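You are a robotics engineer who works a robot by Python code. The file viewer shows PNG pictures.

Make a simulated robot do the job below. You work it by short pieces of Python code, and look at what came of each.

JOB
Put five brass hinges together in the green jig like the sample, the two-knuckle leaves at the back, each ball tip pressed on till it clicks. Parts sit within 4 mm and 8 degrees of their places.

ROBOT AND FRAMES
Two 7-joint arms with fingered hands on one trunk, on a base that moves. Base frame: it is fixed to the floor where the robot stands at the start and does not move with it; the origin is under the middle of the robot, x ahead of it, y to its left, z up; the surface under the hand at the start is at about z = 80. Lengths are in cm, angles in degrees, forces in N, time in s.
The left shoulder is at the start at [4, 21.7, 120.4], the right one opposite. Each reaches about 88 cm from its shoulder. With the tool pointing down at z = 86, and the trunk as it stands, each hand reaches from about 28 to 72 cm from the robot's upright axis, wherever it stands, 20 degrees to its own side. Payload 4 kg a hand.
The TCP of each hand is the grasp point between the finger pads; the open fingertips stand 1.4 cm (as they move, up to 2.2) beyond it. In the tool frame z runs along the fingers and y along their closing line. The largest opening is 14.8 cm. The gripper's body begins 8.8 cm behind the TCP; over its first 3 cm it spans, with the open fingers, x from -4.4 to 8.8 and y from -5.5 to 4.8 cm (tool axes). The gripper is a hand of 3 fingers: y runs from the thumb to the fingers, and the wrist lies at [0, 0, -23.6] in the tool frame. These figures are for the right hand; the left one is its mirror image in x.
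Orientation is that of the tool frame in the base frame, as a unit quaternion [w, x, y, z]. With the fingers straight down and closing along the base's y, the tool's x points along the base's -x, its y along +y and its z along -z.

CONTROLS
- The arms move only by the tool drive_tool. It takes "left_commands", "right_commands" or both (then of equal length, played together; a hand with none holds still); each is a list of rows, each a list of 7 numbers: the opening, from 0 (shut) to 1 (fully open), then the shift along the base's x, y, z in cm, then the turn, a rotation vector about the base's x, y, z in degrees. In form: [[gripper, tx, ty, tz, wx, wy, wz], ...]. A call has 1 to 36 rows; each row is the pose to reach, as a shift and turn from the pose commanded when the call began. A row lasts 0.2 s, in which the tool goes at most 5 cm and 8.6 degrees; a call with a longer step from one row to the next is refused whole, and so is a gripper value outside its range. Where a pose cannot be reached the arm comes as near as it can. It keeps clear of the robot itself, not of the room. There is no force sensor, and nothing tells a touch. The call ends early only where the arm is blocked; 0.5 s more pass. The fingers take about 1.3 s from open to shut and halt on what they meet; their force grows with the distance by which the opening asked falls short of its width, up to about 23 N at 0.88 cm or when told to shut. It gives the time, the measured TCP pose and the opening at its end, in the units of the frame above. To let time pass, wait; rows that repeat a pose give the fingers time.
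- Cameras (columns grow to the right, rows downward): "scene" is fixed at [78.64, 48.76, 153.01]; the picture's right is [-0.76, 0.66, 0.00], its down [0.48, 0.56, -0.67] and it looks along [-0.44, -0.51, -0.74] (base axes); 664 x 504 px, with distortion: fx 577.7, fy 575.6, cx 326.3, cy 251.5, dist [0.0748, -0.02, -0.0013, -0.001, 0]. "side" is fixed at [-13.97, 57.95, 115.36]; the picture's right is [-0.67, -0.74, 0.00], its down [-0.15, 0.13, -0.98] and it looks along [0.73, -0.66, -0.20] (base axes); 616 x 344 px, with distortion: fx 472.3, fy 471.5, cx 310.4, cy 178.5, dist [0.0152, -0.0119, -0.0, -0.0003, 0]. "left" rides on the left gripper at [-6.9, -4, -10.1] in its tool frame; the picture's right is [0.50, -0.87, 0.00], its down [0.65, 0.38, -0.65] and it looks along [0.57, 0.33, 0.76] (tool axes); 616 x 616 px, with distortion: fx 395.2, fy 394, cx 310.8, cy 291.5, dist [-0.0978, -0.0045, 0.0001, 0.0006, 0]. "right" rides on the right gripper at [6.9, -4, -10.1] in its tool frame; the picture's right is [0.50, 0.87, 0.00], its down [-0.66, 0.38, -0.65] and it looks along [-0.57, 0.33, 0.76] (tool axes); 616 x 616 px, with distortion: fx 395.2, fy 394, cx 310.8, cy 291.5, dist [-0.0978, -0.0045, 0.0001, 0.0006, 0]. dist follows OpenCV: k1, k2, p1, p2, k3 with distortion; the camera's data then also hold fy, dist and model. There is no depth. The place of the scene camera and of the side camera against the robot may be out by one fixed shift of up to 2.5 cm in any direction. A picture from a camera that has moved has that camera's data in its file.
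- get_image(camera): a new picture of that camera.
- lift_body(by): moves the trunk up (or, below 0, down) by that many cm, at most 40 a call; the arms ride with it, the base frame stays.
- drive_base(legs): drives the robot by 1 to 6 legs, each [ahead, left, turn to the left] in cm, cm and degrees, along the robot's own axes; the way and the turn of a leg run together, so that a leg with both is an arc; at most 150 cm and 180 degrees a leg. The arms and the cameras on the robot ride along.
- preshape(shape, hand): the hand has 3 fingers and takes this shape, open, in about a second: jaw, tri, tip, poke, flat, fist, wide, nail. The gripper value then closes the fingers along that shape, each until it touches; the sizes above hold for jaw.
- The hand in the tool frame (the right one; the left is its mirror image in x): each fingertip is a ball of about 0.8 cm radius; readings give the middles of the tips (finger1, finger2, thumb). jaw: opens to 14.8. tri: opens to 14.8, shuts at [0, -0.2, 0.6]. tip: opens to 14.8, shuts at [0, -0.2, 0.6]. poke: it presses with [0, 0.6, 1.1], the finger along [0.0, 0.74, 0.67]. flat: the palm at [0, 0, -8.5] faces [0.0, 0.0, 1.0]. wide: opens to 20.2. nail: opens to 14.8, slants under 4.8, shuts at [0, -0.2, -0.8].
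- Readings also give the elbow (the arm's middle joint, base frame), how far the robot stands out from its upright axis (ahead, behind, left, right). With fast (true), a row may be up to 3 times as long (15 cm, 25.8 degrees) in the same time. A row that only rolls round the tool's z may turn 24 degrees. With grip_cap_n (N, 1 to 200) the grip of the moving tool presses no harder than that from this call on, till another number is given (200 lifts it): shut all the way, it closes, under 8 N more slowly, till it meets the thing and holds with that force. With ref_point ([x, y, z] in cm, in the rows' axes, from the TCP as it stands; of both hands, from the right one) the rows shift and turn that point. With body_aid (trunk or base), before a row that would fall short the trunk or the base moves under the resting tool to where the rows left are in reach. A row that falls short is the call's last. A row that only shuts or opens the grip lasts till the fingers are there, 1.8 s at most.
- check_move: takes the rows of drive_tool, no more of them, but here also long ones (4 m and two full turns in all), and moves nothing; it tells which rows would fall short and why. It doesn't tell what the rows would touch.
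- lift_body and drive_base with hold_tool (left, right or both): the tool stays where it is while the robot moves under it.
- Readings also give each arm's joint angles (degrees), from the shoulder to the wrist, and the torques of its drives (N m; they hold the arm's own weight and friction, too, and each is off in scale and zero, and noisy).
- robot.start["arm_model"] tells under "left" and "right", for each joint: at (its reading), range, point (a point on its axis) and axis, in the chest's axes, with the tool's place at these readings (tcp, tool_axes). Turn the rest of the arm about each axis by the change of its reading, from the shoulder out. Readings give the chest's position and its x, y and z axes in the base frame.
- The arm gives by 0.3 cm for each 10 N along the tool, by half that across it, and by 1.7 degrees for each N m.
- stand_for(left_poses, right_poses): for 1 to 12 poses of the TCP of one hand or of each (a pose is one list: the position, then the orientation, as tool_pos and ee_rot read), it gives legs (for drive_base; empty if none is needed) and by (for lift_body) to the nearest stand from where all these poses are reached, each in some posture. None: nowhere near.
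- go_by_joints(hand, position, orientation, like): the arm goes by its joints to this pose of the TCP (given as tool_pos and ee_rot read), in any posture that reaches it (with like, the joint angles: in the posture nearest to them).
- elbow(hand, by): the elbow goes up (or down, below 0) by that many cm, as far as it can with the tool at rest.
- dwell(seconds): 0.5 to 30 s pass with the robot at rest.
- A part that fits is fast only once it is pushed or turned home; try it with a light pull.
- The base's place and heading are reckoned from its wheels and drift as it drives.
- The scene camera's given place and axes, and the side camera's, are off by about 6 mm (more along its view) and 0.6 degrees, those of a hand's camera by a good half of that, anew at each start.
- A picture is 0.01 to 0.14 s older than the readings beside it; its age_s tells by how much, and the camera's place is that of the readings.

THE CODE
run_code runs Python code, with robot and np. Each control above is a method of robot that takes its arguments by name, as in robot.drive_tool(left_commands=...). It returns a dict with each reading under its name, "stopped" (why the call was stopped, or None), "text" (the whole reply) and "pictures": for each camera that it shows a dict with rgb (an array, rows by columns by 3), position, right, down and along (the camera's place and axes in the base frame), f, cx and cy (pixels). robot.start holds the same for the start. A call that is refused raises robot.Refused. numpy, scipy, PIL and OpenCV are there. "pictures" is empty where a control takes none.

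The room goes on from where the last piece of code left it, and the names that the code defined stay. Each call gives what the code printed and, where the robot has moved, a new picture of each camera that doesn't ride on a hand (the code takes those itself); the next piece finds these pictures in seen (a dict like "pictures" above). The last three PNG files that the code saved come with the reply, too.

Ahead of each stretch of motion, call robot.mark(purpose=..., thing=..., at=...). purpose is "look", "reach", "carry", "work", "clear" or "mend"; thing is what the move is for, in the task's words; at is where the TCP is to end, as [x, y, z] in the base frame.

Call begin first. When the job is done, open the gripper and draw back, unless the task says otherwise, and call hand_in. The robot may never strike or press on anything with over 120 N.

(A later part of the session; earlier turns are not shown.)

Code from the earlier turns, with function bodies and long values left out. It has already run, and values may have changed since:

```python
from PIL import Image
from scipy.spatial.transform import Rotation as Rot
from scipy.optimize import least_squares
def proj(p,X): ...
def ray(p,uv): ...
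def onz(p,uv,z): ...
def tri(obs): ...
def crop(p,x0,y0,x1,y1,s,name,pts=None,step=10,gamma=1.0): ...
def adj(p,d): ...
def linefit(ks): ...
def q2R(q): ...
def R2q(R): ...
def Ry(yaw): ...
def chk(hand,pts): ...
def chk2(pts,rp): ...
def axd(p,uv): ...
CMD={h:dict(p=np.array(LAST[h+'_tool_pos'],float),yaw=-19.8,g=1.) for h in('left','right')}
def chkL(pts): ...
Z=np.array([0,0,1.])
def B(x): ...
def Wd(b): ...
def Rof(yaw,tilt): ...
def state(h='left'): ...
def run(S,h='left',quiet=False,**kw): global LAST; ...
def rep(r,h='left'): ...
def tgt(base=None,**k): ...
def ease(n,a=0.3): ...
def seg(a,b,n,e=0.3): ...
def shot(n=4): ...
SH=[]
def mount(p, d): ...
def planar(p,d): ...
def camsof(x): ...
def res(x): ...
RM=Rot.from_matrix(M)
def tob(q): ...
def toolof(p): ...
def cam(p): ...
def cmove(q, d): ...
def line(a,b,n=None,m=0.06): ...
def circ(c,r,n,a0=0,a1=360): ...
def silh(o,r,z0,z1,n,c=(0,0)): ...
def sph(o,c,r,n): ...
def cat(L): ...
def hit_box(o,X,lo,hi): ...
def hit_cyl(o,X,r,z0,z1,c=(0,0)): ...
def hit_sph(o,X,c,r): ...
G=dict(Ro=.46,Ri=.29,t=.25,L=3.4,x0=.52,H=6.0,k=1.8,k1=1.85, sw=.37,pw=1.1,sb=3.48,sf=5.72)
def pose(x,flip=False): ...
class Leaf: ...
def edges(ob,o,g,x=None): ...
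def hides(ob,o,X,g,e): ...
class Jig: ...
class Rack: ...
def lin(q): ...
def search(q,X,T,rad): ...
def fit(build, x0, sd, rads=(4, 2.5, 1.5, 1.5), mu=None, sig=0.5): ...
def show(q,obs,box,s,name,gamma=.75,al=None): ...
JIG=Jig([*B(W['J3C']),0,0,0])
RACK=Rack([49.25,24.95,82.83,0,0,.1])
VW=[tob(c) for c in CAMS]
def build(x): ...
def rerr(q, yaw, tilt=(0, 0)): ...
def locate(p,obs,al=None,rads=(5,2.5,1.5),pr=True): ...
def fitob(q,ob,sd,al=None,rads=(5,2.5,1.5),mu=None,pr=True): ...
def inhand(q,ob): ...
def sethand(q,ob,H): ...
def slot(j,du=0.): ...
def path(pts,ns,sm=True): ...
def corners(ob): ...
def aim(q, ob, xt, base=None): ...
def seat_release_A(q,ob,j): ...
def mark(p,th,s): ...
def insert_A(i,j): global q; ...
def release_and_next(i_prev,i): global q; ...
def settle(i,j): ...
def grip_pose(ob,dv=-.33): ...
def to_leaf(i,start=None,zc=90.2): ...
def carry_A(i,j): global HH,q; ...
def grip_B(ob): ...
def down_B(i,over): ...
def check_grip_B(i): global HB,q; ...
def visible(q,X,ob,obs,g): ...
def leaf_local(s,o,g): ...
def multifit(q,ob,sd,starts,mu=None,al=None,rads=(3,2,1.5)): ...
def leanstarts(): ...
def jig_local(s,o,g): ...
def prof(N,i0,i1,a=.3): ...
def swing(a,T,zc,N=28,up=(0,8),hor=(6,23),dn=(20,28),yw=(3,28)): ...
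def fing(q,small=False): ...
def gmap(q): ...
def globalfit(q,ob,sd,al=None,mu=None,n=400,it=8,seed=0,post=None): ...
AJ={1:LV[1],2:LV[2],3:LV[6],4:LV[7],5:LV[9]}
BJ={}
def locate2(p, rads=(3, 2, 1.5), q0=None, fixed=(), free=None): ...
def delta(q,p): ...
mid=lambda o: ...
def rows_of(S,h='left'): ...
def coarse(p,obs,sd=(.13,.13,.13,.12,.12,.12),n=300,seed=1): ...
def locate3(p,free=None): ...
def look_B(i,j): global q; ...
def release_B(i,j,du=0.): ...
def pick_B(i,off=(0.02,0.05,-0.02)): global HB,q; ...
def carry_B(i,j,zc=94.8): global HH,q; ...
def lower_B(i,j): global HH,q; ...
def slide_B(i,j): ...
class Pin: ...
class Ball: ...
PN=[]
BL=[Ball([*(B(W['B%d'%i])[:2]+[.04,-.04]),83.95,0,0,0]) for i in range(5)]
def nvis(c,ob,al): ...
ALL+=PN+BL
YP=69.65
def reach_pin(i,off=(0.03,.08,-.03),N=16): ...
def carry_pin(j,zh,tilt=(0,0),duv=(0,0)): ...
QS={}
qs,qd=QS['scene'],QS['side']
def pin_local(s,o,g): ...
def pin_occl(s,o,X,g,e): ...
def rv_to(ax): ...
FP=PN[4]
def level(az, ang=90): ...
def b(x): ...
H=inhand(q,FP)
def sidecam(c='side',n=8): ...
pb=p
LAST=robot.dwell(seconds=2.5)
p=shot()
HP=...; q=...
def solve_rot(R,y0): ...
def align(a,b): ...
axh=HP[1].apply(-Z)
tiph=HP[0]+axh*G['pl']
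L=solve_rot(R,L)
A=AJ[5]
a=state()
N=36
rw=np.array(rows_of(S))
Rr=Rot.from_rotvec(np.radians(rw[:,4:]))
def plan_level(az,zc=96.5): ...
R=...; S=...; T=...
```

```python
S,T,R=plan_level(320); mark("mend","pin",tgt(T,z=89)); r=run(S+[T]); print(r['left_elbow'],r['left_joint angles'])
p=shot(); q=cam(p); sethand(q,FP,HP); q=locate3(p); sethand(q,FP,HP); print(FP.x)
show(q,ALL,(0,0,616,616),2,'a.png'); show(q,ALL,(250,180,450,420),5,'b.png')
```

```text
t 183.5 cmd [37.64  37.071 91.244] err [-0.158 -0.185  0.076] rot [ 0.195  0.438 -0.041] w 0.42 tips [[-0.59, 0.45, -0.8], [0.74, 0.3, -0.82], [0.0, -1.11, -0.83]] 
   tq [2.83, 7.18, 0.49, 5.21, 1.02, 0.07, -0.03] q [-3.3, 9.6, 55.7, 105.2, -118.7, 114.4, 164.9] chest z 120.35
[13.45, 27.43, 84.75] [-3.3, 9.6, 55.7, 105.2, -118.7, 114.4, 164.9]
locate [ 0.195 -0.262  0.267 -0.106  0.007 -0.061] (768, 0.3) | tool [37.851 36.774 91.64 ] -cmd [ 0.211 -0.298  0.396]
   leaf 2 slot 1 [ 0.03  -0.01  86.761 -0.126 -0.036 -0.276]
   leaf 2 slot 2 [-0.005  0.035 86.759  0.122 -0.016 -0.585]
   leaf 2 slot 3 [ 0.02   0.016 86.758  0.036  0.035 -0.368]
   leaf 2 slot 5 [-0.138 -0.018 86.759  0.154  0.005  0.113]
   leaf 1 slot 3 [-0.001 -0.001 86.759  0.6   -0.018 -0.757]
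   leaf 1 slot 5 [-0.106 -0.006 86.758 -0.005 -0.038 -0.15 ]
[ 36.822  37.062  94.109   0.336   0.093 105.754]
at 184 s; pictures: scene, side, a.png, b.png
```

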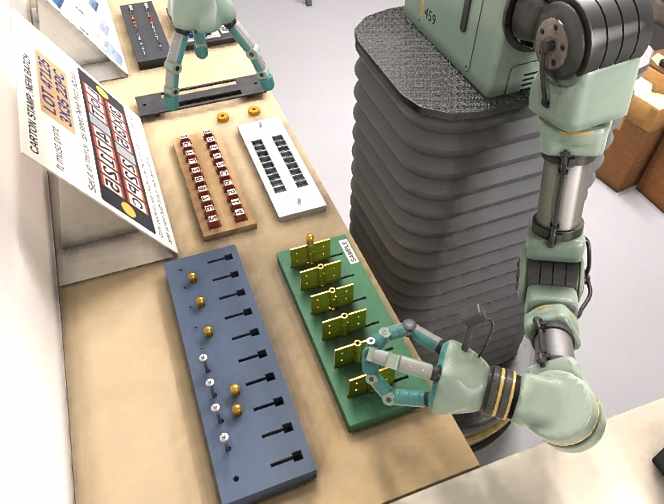

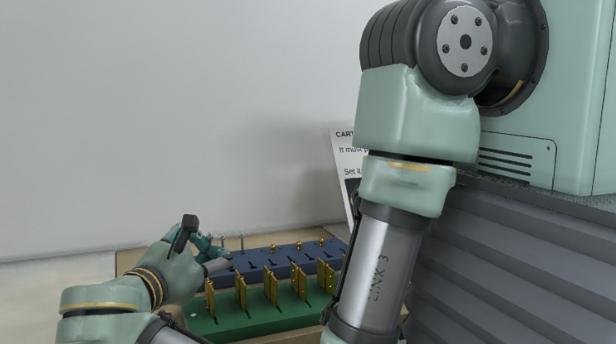

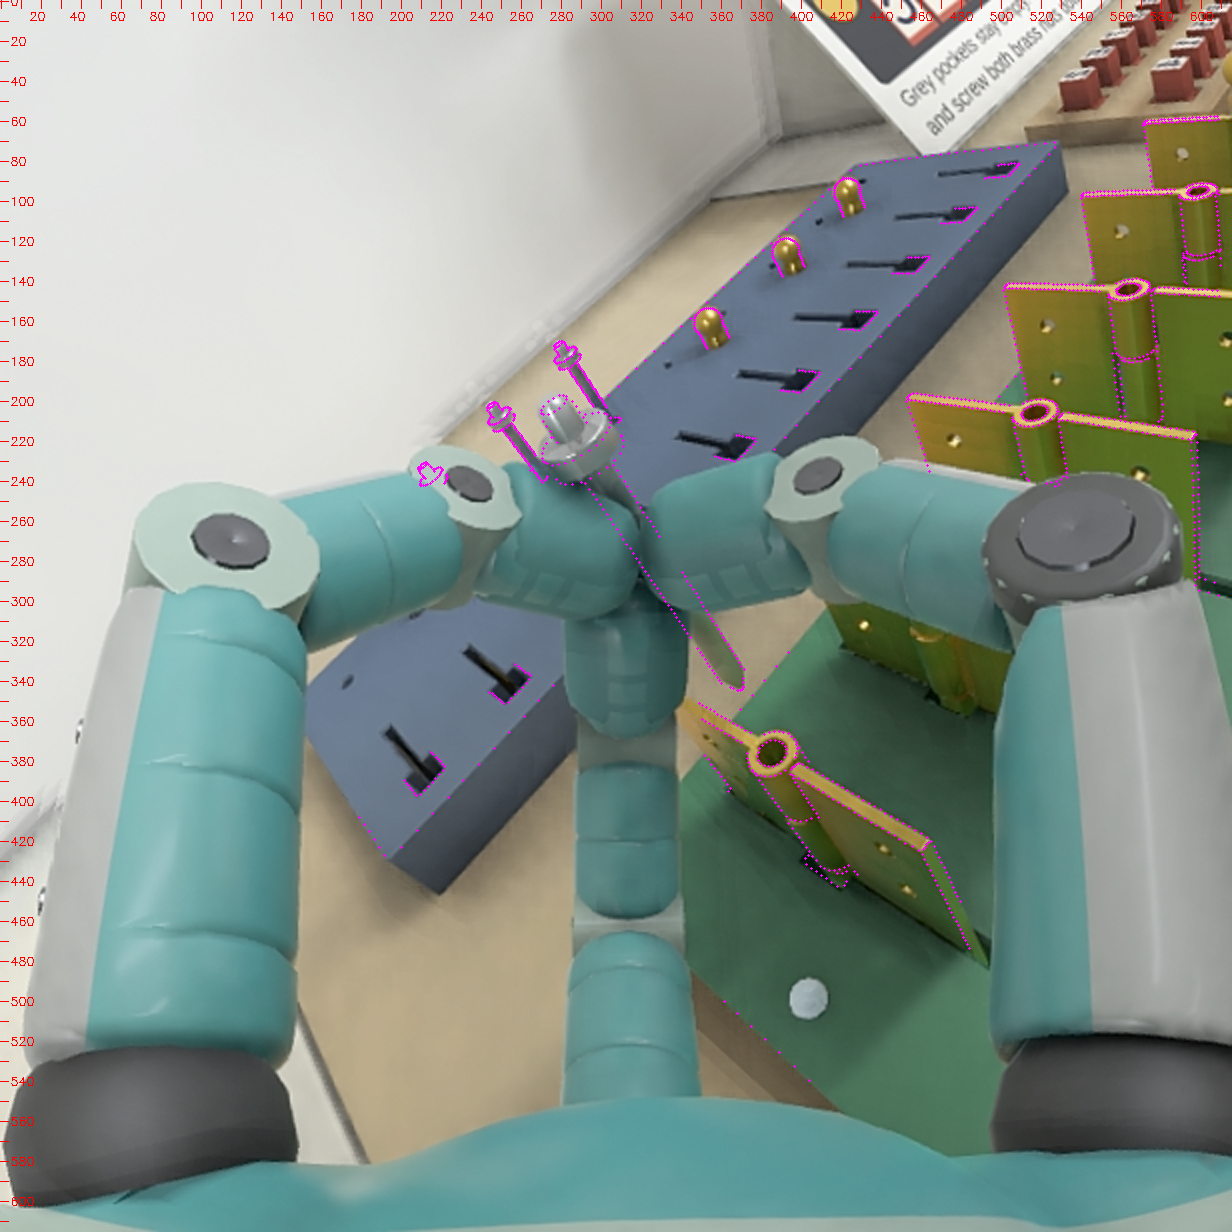

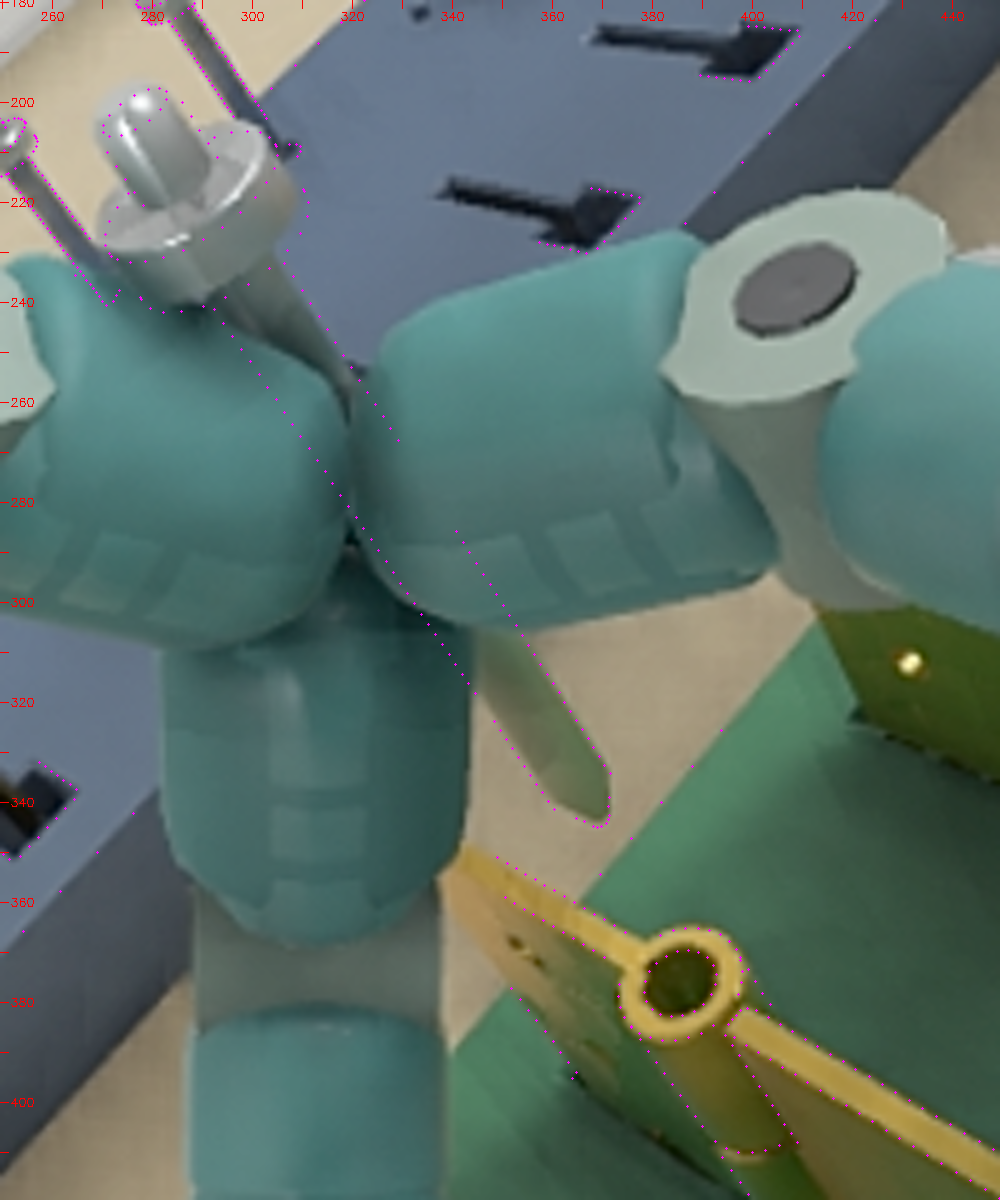

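```python
def unspin(ob):
    a=pose(ob.x)[1].apply(Z); ob.x[3:]=rv_to(a) if np.hypot(*a[:2])>1e-6 else 0
def ptip(ob):
    t,R=pose(ob.x); return t-R.apply(Z)*G['pl']
unspin(FP); globalfit(q,FP,[.08,.08,.08,1.5,1.5,.01]); HP=inhand(q,FP); print(HP[0],HP[1].apply(-Z),'tip',ptip(FP),'hole',AJ[5].x[:3])
sq=sidecam('scene',10)
show(q,[FP,AJ[5],BJ[5]],(250,180,450,420),5,'a.png',al=ALL); show(sq,[FP,AJ[5],BJ[5]],(335,320,425,410),10,'b.png',al=ALL); crop(sq,335,320,425,410,10,'c.png')
```

```text
fit [36.839 37.084 94.178 -0.196  0.638  0.   ] sd [0.035 0.015 0.02  0.1   0.21  0.01 ] (111, 0.37) score 89 of 162
[-2.507 -0.504 -1.013] [1.    0.025 0.009] tip [36.775 37.064 88.421] hole [36.524 37.368 86.759]
at 184 s; pictures: a.png, b.png, c.png
```

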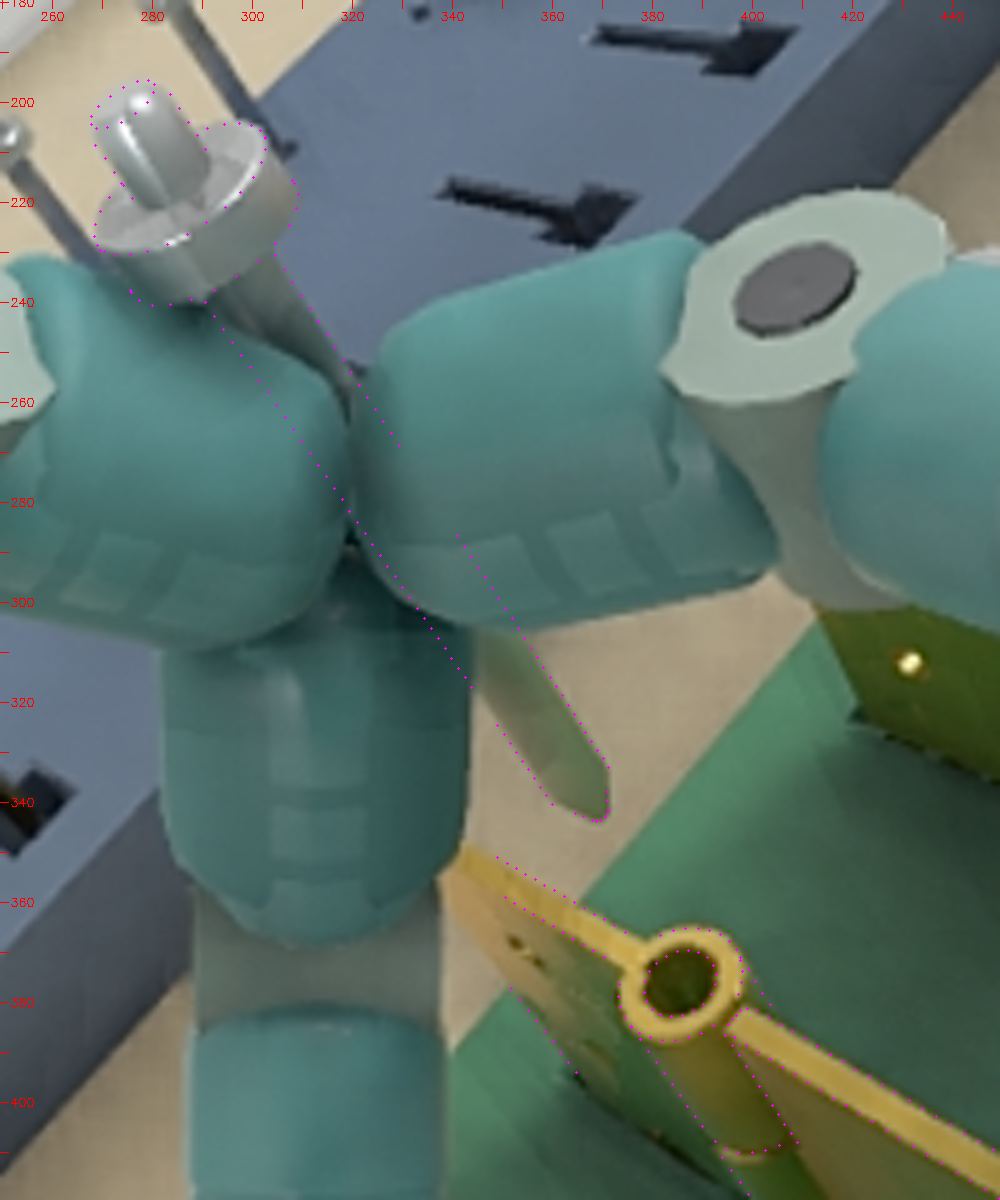

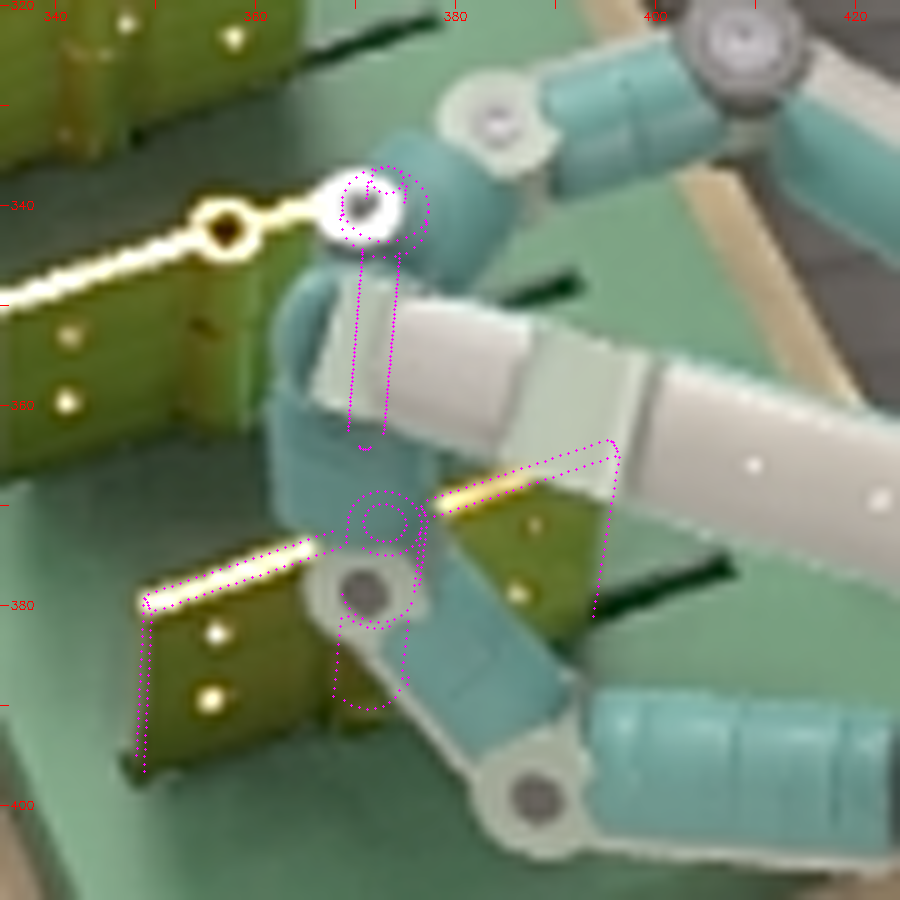

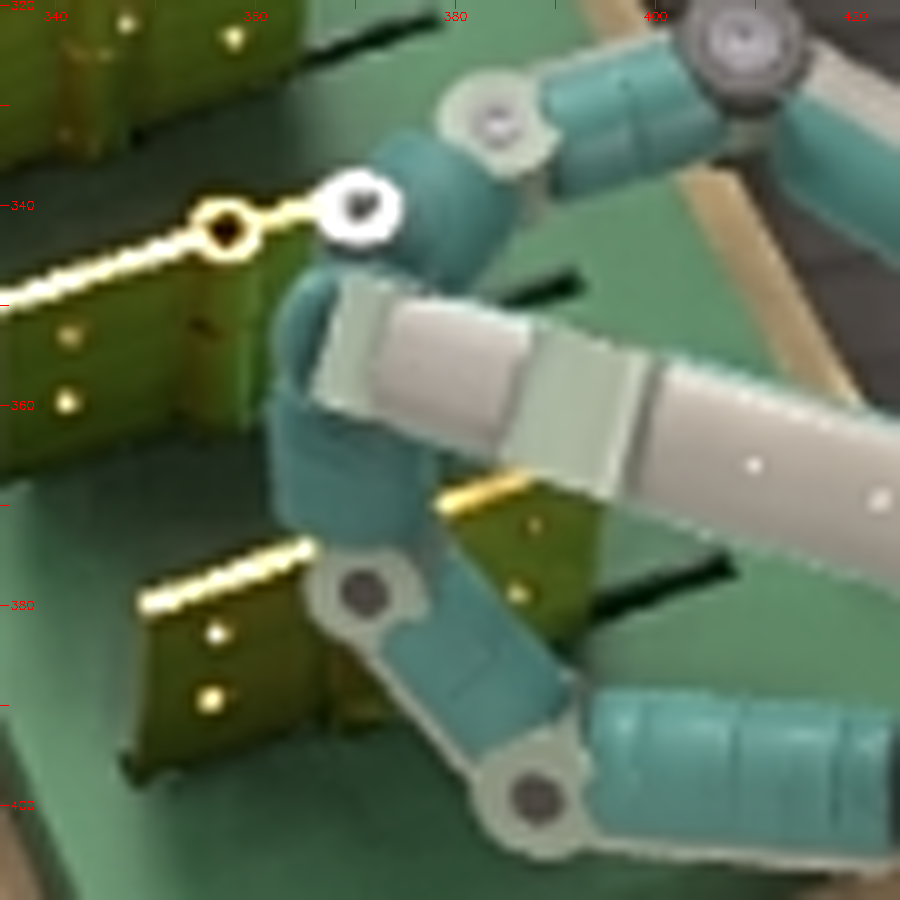

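```python
# scene camera against the standing leaves in this very picture
stand=[AJ[j] for j in (1,2,3,4)]+[BJ[j] for j in (1,2,3)]
x,e,st=fit(lambda x:[(cc,ob,ob.x,G,ALL) for cc in [cmove(sq,x)] for ob in stand+PN[:4]+BL+[RACK]],np.zeros(6),[.1]*3+[.05]*3,rads=(1.5,1.25)); print(x,st); sq=cmove(sq,x)
g_=sq['rgb'].astype(float).min(2); yy,xx=np.mgrid[333:348,363:378]; m=g_[333:348,363:378]>200
from scipy.ndimage import binary_fill_holes
m=binary_fill_holes(m); uvc=np.array([xx[m].mean(),yy[m].mean()]); print(uvc,m.sum())
uvh=proj(q,FP.x[:3])[0]; C,rr=tri([(sq,uvc),(q,uvh)]); print(C,rr,'scale',np.linalg.norm(C-q['position'])/np.linalg.norm(FP.x[:3]-q['position']))
# length from the pictures of the lying pin, heights fixed by the rack's top
zr=82.80
for pp in SH:
    if abs(pp['cmd'][2]-82.82)<.01 or abs(pp['cmd'][2]-82.47)<.01 and 'q_' in pp:
        c=pp['q_']; print(pp['cmd'][2],c['T'])
c=[pp for pp in SH if abs(pp['cmd'][2]-82.47)<.01][0]['q_']
tp=onz(c,[(372.5,342.3)],zr+.21)[0]; hd=onz(c,[(283.3,221.5)],zr+.545)[0]; print(tp,hd,np.linalg.norm(tp-hd))
tp2=onz(qs,[(200+234/12-.5,430+773/12-.5)],zr+.21)[0]; hd2=onz(qs,[(200+622/12-.5,430+250/12-.5)],zr+.545)[0]; print(tp2,hd2,np.linalg.norm(tp2-hd2))
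```

```text
[-0.019  0.023  0.046  0.003 -0.009  0.007] (2152, 0.37)
[369.902 340.216] 51
[37.162 36.926 94.029] [array([0. , 0.2]), array([ 0.4, -1.1])] scale 1.0361103152561604
82.82 [56.635 41.67  82.792]
82.47 [56.634 41.715 82.464]
[59.512 44.174 83.01 ] [54.525 40.613 83.345] 6.136965647236707
[59.443 44.142 83.01 ] [54.433 40.504 83.345] 6.2006766872313746
at 184 s; pictures: none, as the robot has not moved
```

```python
G.update(pl=6.15,pk=.35,pe=.08)
FP.x[:3]=q['position']+(FP.x[:3]-q['position'])*1.036
o=q['position']; rt=ray(q,(368.6,343.3))[0]; bq=rt@(FP.x[:3]-o); t_=bq+np.sqrt(bq**2-np.sum((FP.x[:3]-o)**2)+6.15**2); tip=o+t_*rt; FP.x[3:]=rv_to(FP.x[:3]-tip); print(FP.x,tip)
pk2=['pc','ps','pt','pu','ph','pk','pe']
def b(x): return [(q,FP,x[:6],{**G,**dict(zip(pk2,x[6:]))},ALL)]
x,e,st=fit(b,np.r_[FP.x,[G[k]*1.03 for k in pk2]],[.01,.02,.02,2,2,.01]+[.03]*7,rads=(1.5,1.25)); print(x,e[:6],st); FP.x=x[:6]; G.update(zip(pk2,x[6:]))
HP=inhand(q,FP); print(HP[0],HP[1].apply(-Z),'tip',ptip(FP),'hole',AJ[5].x[:3],'tip in hand',HP[0]-HP[1].apply(Z)*6.15)
show(q,[FP,AJ[5],BJ[5]],(250,180,450,420),5,'a.png',al=ALL)
```

```text
[37.163 36.954 94.013 -0.282 -0.724  0.   ] [37.241 36.924 87.863]
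[37.163 36.95  94.019 -0.791 -0.8   -0.     0.551  0.233  0.374  0.237  0.597  0.347  0.085] [0.009 0.005 0.006 0.096 0.219 0.01 ] (110, 0.15)
[-2.357 -0.391 -0.676] [0.999 0.033 0.035] tip [37.249 36.866 87.87 ] hole [36.524 37.368 86.759] tip in hand [ 3.786 -0.187 -0.46 ]
at 184 s; pictures: a.png
```

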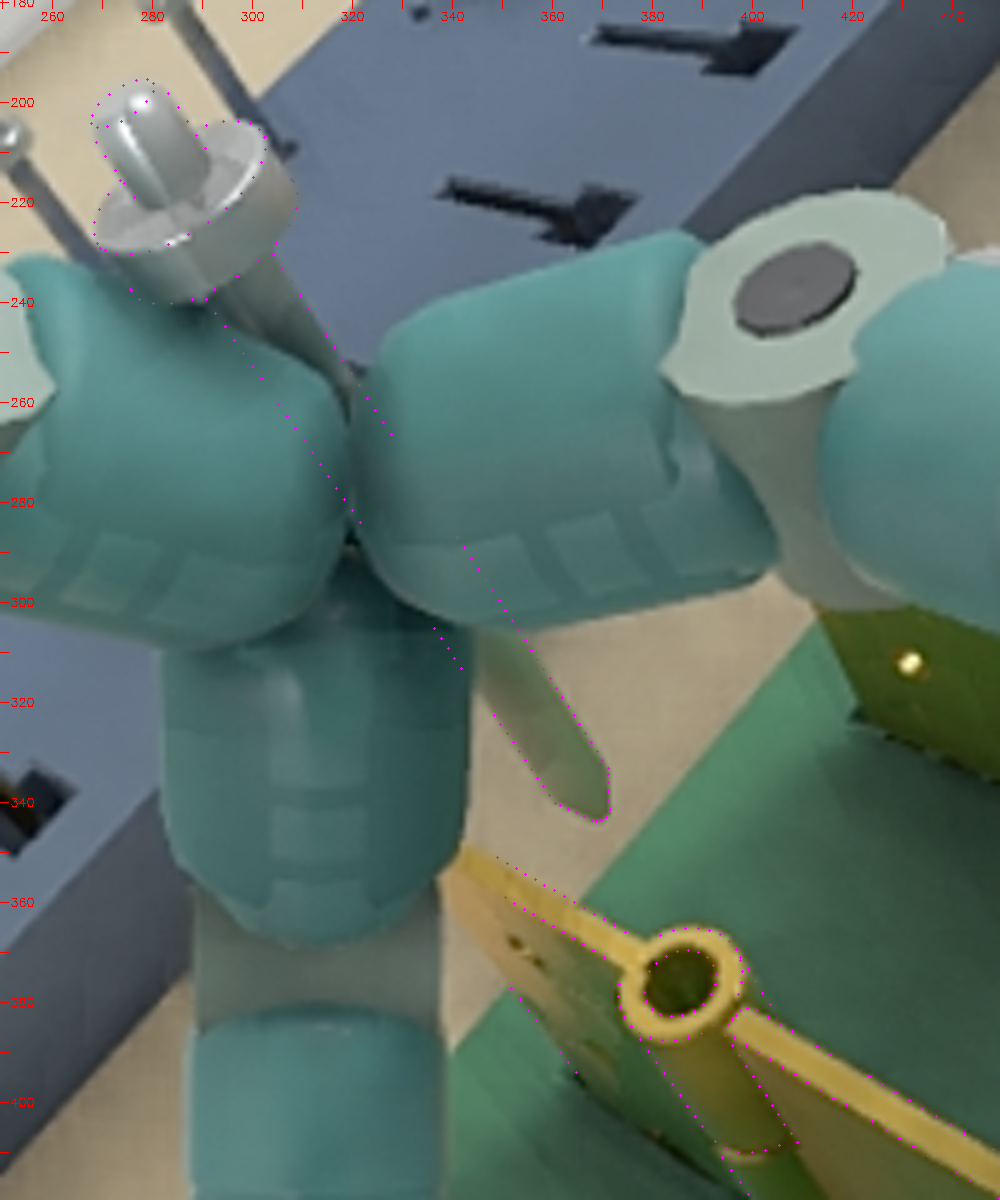

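```python
def aim_pin(q,ob,xy,ztip,tilt=(0,0)):
    return aim(q,ob,[xy[0],xy[1],ztip+G['pl'],tilt[0],tilt[1],0])
hole=np.array([36.55,37.36]); T=aim_pin(q,FP,hole,86.75+.25); print(T-state())
mark("mend","pin",tgt(T,dz=-1.6)); a=state(); run([tgt((a+T)/2,dz=.2),tgt(T,dz=.2),T,T])
p=shot(); q0=cmove(cam(p),delta(q,SH[-2])); q=q0; sethand(q,FP,HP)
d=coarse({**p,'cmd':np.r_[p['cmd'][:3]+[.21,-.35,.4],p['cmd'][3:]]},[JIG,RACK]+list(AJ.values())+list(BJ.values())); q=locate2(p,q0=d,rads=(2,1.5,1.5),fixed=[RACK]); sethand(q,FP,HP); unspin(FP)
print('tip',ptip(FP),FP.x,'hole',AJ[5].x[:3])
show(q,[FP,AJ[5],BJ[5]],(300,270,430,400),8,'a.png',al=ALL)
sq=sidecam('scene',10); show(sq,[FP,AJ[5],BJ[5]],(335,320,425,410),8,'b.png',al=ALL)
```

```text
[-0.647  0.443 -0.881 -0.089  0.723  0.857  0.   ]
t 184.6 cmd [36.993 37.514 90.363] err [-0.186 -0.045  0.127] rot [ 0.07  -0.313 -0.054] w 0.42 tips [[-0.59, 0.45, -0.8], [0.74, 0.3, -0.82], [0.0, -1.11, -0.83]] 
   tq [2.32, 8.37, 0.97, 5.69, 1.06, 0.22, 0.0] q [-4.5, 10.2, 55.8, 103.8, -118.2, 114.4, 163.1] chest z 120.35
locate [ 0.25  -0.29   0.335 -0.042  0.069 -0.08 ] (971, 0.31) | tool [37.232 37.246 90.742] -cmd [ 0.238 -0.268  0.379]
   leaf 2 slot 1 [-0.001  0.048 86.758 -0.607  0.001 -0.024]
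   leaf 2 slot 2 [-0.026  0.063 86.757 -0.054  0.019 -0.528]
   leaf 2 slot 3 [ 0.006  0.017 86.756 -0.056  0.087 -0.395]
   leaf 1 slot 3 [-0.011 -0.002 86.757  0.667  0.012 -0.715]
   leaf 1 slot 5 [-0.118 -0.023 86.757  0.291 -0.012 -0.044]
tip [36.601 37.384 86.979] [36.562 37.392 93.129 -0.077 -0.361  0.   ] hole [36.524 37.368 86.759]
at 185 s; pictures: scene, side, a.png, b.png
```

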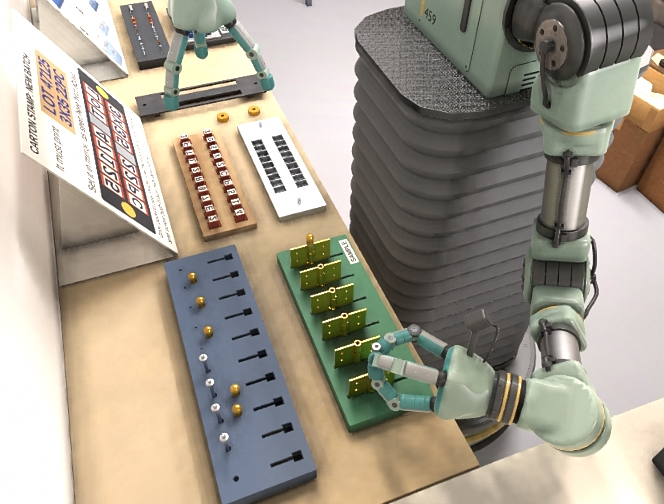

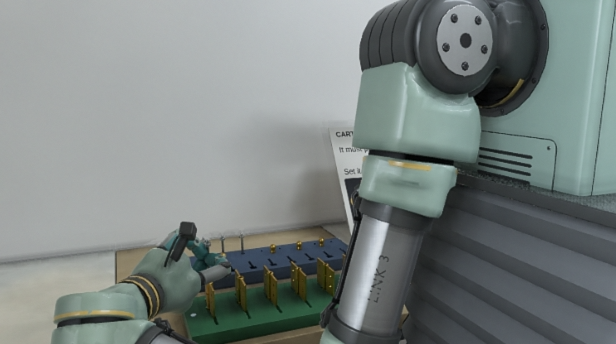

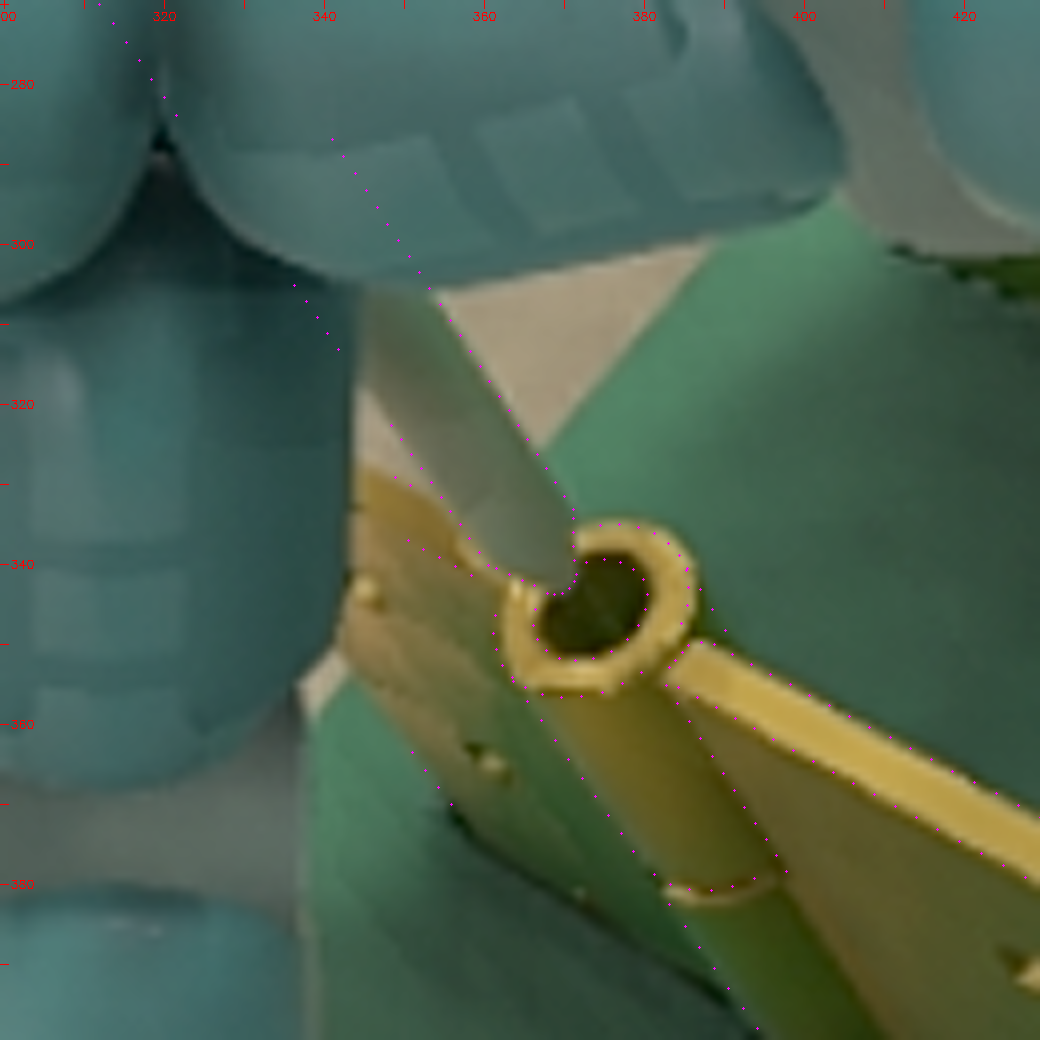

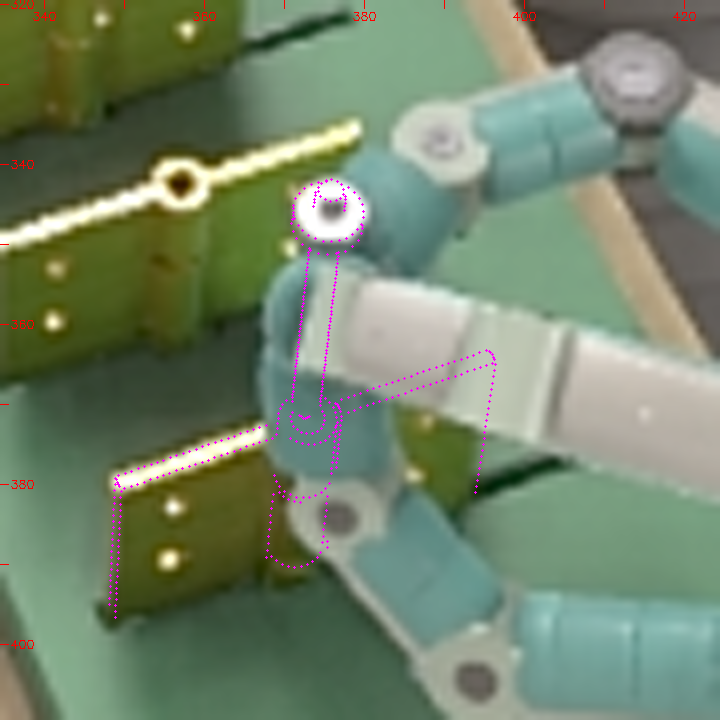

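```python
T=tgt(du=-.05,dv=-.01,dz=-1.7); mark("mend","pin",T)
run([tgt(T,dz=1.55),tgt(T,dz=1.3),tgt(T,dz=1.0),tgt(T,dz=.6),tgt(T,dz=.25),T])
p=shot(); pa=SH[-2]
Image.fromarray(np.hstack([crop(x,250,180,440,400,4,None,gamma=.8) for x in(pa,p)])).save('a.png')
```

```text
t 187.2 cmd [36.943 37.504 88.663] err [-0.042 -0.     0.077] rot [ 0.098 -0.153 -0.055] w 0.42 tips [[-0.59, 0.45, -0.8], [0.74, 0.3, -0.82], [0.0, -1.11, -0.83]] 
   tq [3.22, 8.17, 0.66, 5.19, 1.03, 0.16, -0.04] q [-5.2, 10.0, 54.8, 100.8, -117.8, 113.6, 159.9] chest z 120.35
at 187 s; pictures: scene, side, a.png
```

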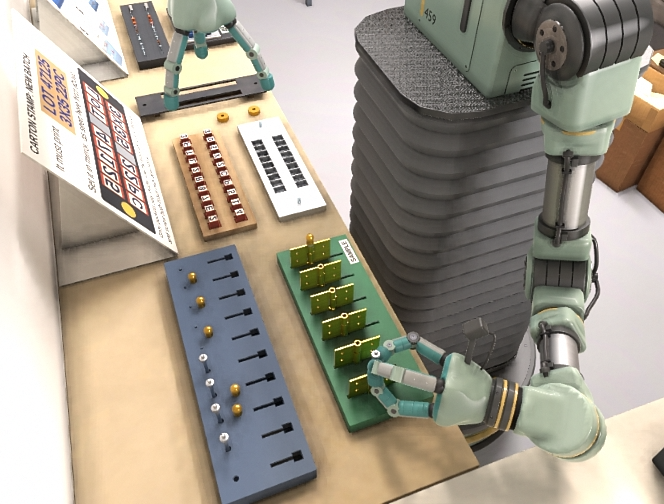

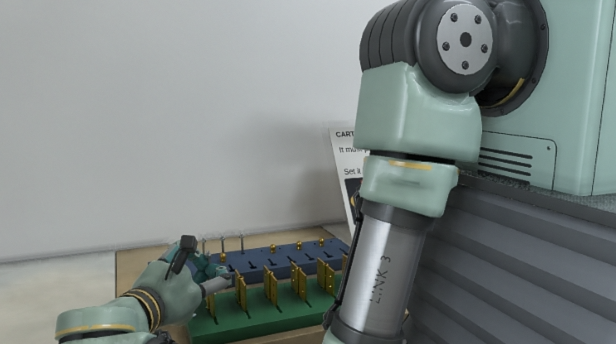

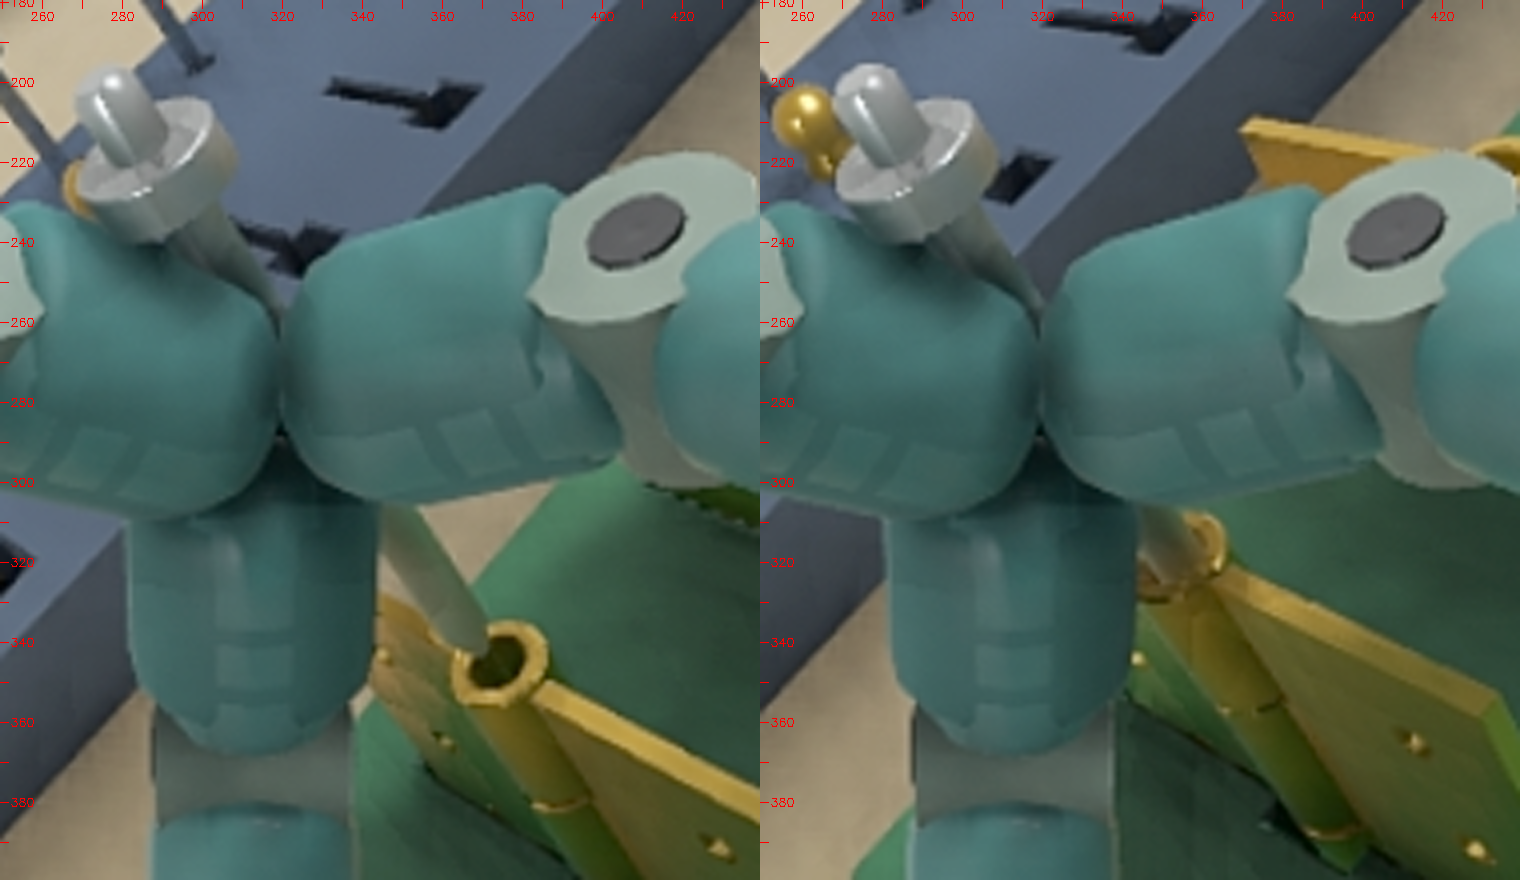

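```python
mark("mend","pin",state()); run([tgt(w=2.5),tgt(w=2.5)])
p=shot(); crop(p,230,180,460,420,4,'a.png',gamma=.8); sq=sidecam('scene',8); crop(sq,335,320,425,410,8,'b.png')
```

```text
t 188.3 cmd [36.943 37.504 88.663] err [-0.008  0.023  0.077] rot [ 0.044  0.019 -0.125] w 2.42 tips [[-1.83, 0.97, -0.73], [1.83, 1.07, -0.74], [-0.03, -2.05, -0.8]] 
   tq [2.85, 7.74, 1.05, 5.51, 1.01, 0.22, 0.0] q [-5.2, 10.0, 54.8, 100.8, -117.8, 113.6, 159.8] chest z 120.35
at 188 s; pictures: scene, side, a.png, b.png
```

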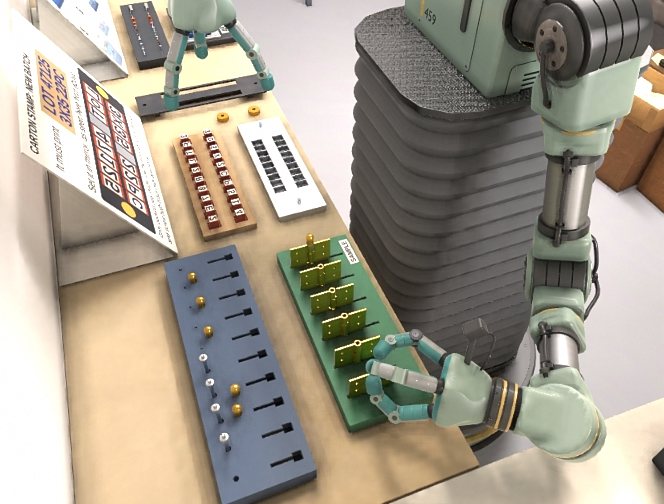

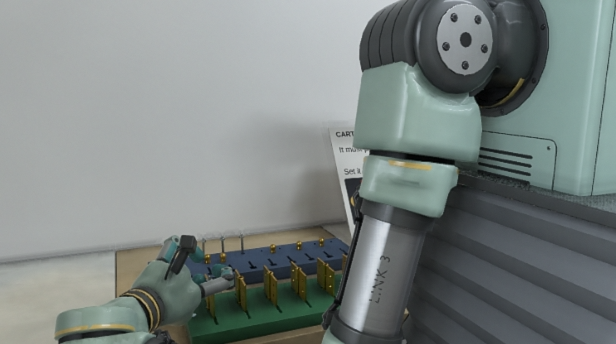

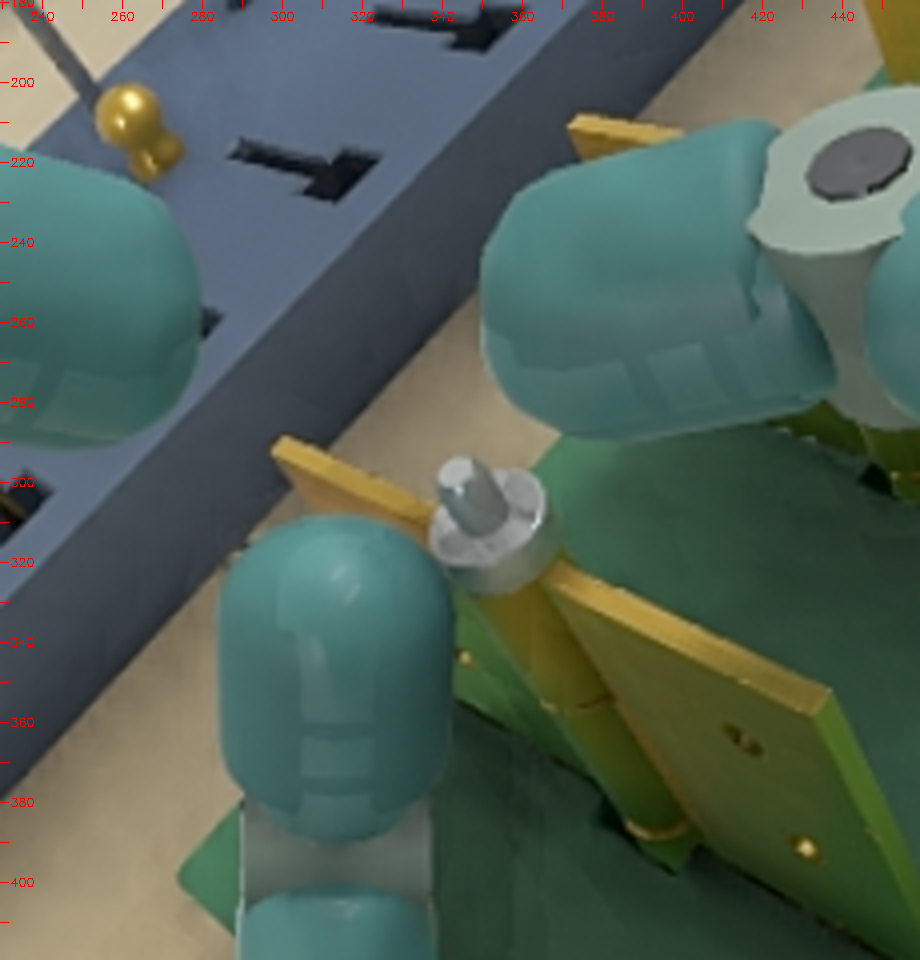

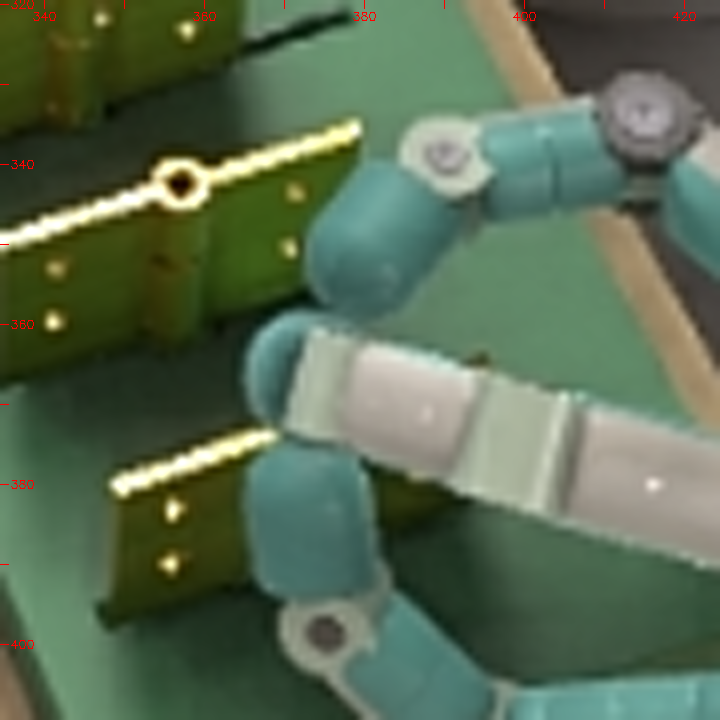

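```python
PJ={5:FP}; FP.x=np.r_[AJ[5].x[:2]+[.03,0],86.75+G['pt'],0,0,0]
a=state(); T=np.r_[47,39,98,190,0,0,4.5/14.8]; N=32
S=a+(T-a)*prof(N,7,32)[:,None]; S[:,3:6]=a[3:6]+(T[3:6]-a[3:6])*prof(N,6,32,.2)[:,None]
S[:,2]=a[2]+(98-a[2])*prof(N,0,11,.4); S[:,1]+=.4*prof(N,0,3)*(1-prof(N,7,32)); S[:,6]=a[6]+(T[6]-a[6])*prof(N,10,30)
c=robot.check_move(left_commands=rows_of(S))['text']; print(c)
S=list(S)
if c.startswith('every'):
    mark("clear","pin",T); r=run(S[:20]); print('elbow',B(r['left_elbow']))
```

```text
every row is in reach
left fingertips at the last pose, as now bent (base frame): [[55.9, 19.0, 98.9], [59.5, 19.6, 98.9], [57.2, 22.4, 98.9]]
t 193.1 cmd [42.259 38.483 98.   ] err [-0.164  0.114  0.07 ] rot [-0.041 -0.27   0.024] w 3.46 tips [[-2.11, 1.26, -0.82], [2.21, 1.25, -0.79], [0.03, -2.51, -0.75]] 
   tq [6.03, 13.2, 4.53, 2.81, 0.42, -0.18, 0.04] q [5.9, 51.2, 23.3, 121.4, -138.3, 115.5, 153.3] chest z 120.28
elbow [ 8.461 50.889 98.75 ]
at 193 s; pictures: scene, side
```

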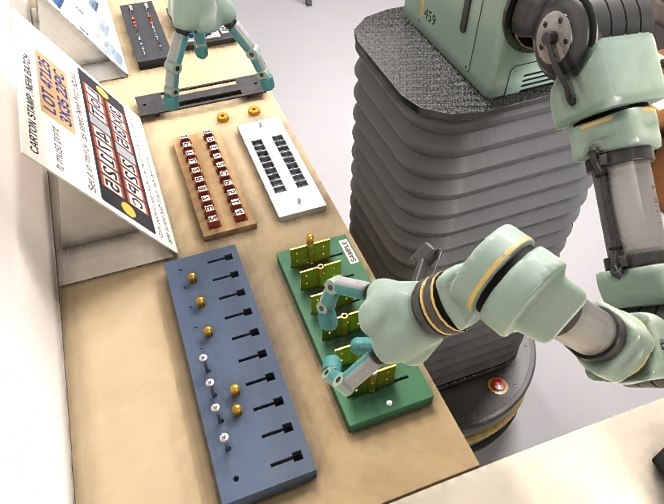

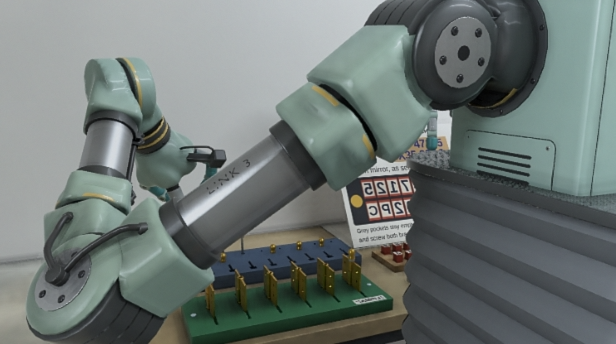

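```python
r=run(S[20:]); print('elbow',B(r['left_elbow']))
def reach_pin(i,off=(0.12,.04,-.06),N=16,zc=91.0):
    ob=PN[i]; t,R=pose(ob.x); c=t-R.apply(Z)*1.5
    g=np.r_[np.array([c[0],c[1],85.42])-off,YP+.4,0,0,2.4/14.8]; over=tgt(g,z=89.6); a=state()
    S=swing(a,over,max(zc,a[2]),N=N,up=(0,4),hor=(1,N-1),dn=(N-8,N),yw=(0,N))
    for s,f in zip(S,prof(N,0,min(N,9))): s[6]=a[6]+(g[6]-a[6])*f
    S+=[tgt(g,dz=3.0),tgt(g,dz=1.8),tgt(g,dz=.8),tgt(g,dz=.2),g]
    c=robot.check_move(left_commands=rows_of(S))['text']; print(c.split('\n')[0])
    if not c.startswith('every'): return
    mark("reach","pin",g); r=run(S); print('elbow',B(r['left_elbow']))
mark("reach","pin",np.r_[PN[3].x[:2],85.4])
LAST=robot.preshape(shape='jaw',hand='left'); CMD['left']['g']=1.
reach_pin(3,N=19)
p=shot(); q=locate(p,[RACK],rads=(8,5,2.5,1.5)); globalfit(q,PN[3],[.06,.06,.02,.7,.7,.001]); H=inhand(q,PN[3]); print(H[0],H[1].apply(-Z))
show(q,ALL,(200,150,420,370),5,'a.png')
```

```text
t 195.9 cmd [47. 39. 98.] err [-0.113  0.106  0.11 ] rot [-0.055 -0.153 -0.016] w 4.22 tips [[-2.55, 1.5, -0.83], [2.64, 1.5, -0.81], [0.0, -3.05, -0.79]] 
   tq [13.26, 3.71, 5.92, 0.75, 0.13, 0.04, -0.07] q [70.4, 61.0, -59.6, 101.3, -145.1, 131.5, 108.7] chest z 120.44
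elbow [ 22.924  52.413 115.49 ]
every row is in reach
t 202.3 cmd [57.122 39.034 85.48 ] err [-0.066  0.089 -0.01 ] rot [-0.283  0.195 -0.094] w 2.39 tips [[-1.64, 1.04, 0.53], [1.7, 1.0, 0.6], [0.07, -1.91, 0.52]] 
   tq [16.44, 3.27, 5.77, 0.96, 0.13, -0.17, 0.06] q [74.0, 46.6, -81.9, 69.0, -129.3, 99.2, -8.6] chest z 120.44
elbow [ 30.023  46.471 113.58 ]
locate [ 0.206 -0.103  0.089 -0.032 -0.055 -0.121] sd [0.005 0.004 0.01 ] (263, 0.32) | tool [57.285 39.055 85.408] -cmd [ 0.163  0.021 -0.072]
fit [57.259 39.115 86.66  -1.755  0.655 -0.   ] sd [0.009 0.015 0.018 0.491 0.286 0.001] (86, 0.3) score 79 of 119
[-0.054  0.029 -1.253] [0.026 0.009 1.   ]
at 202 s; pictures: scene, side, a.png
```

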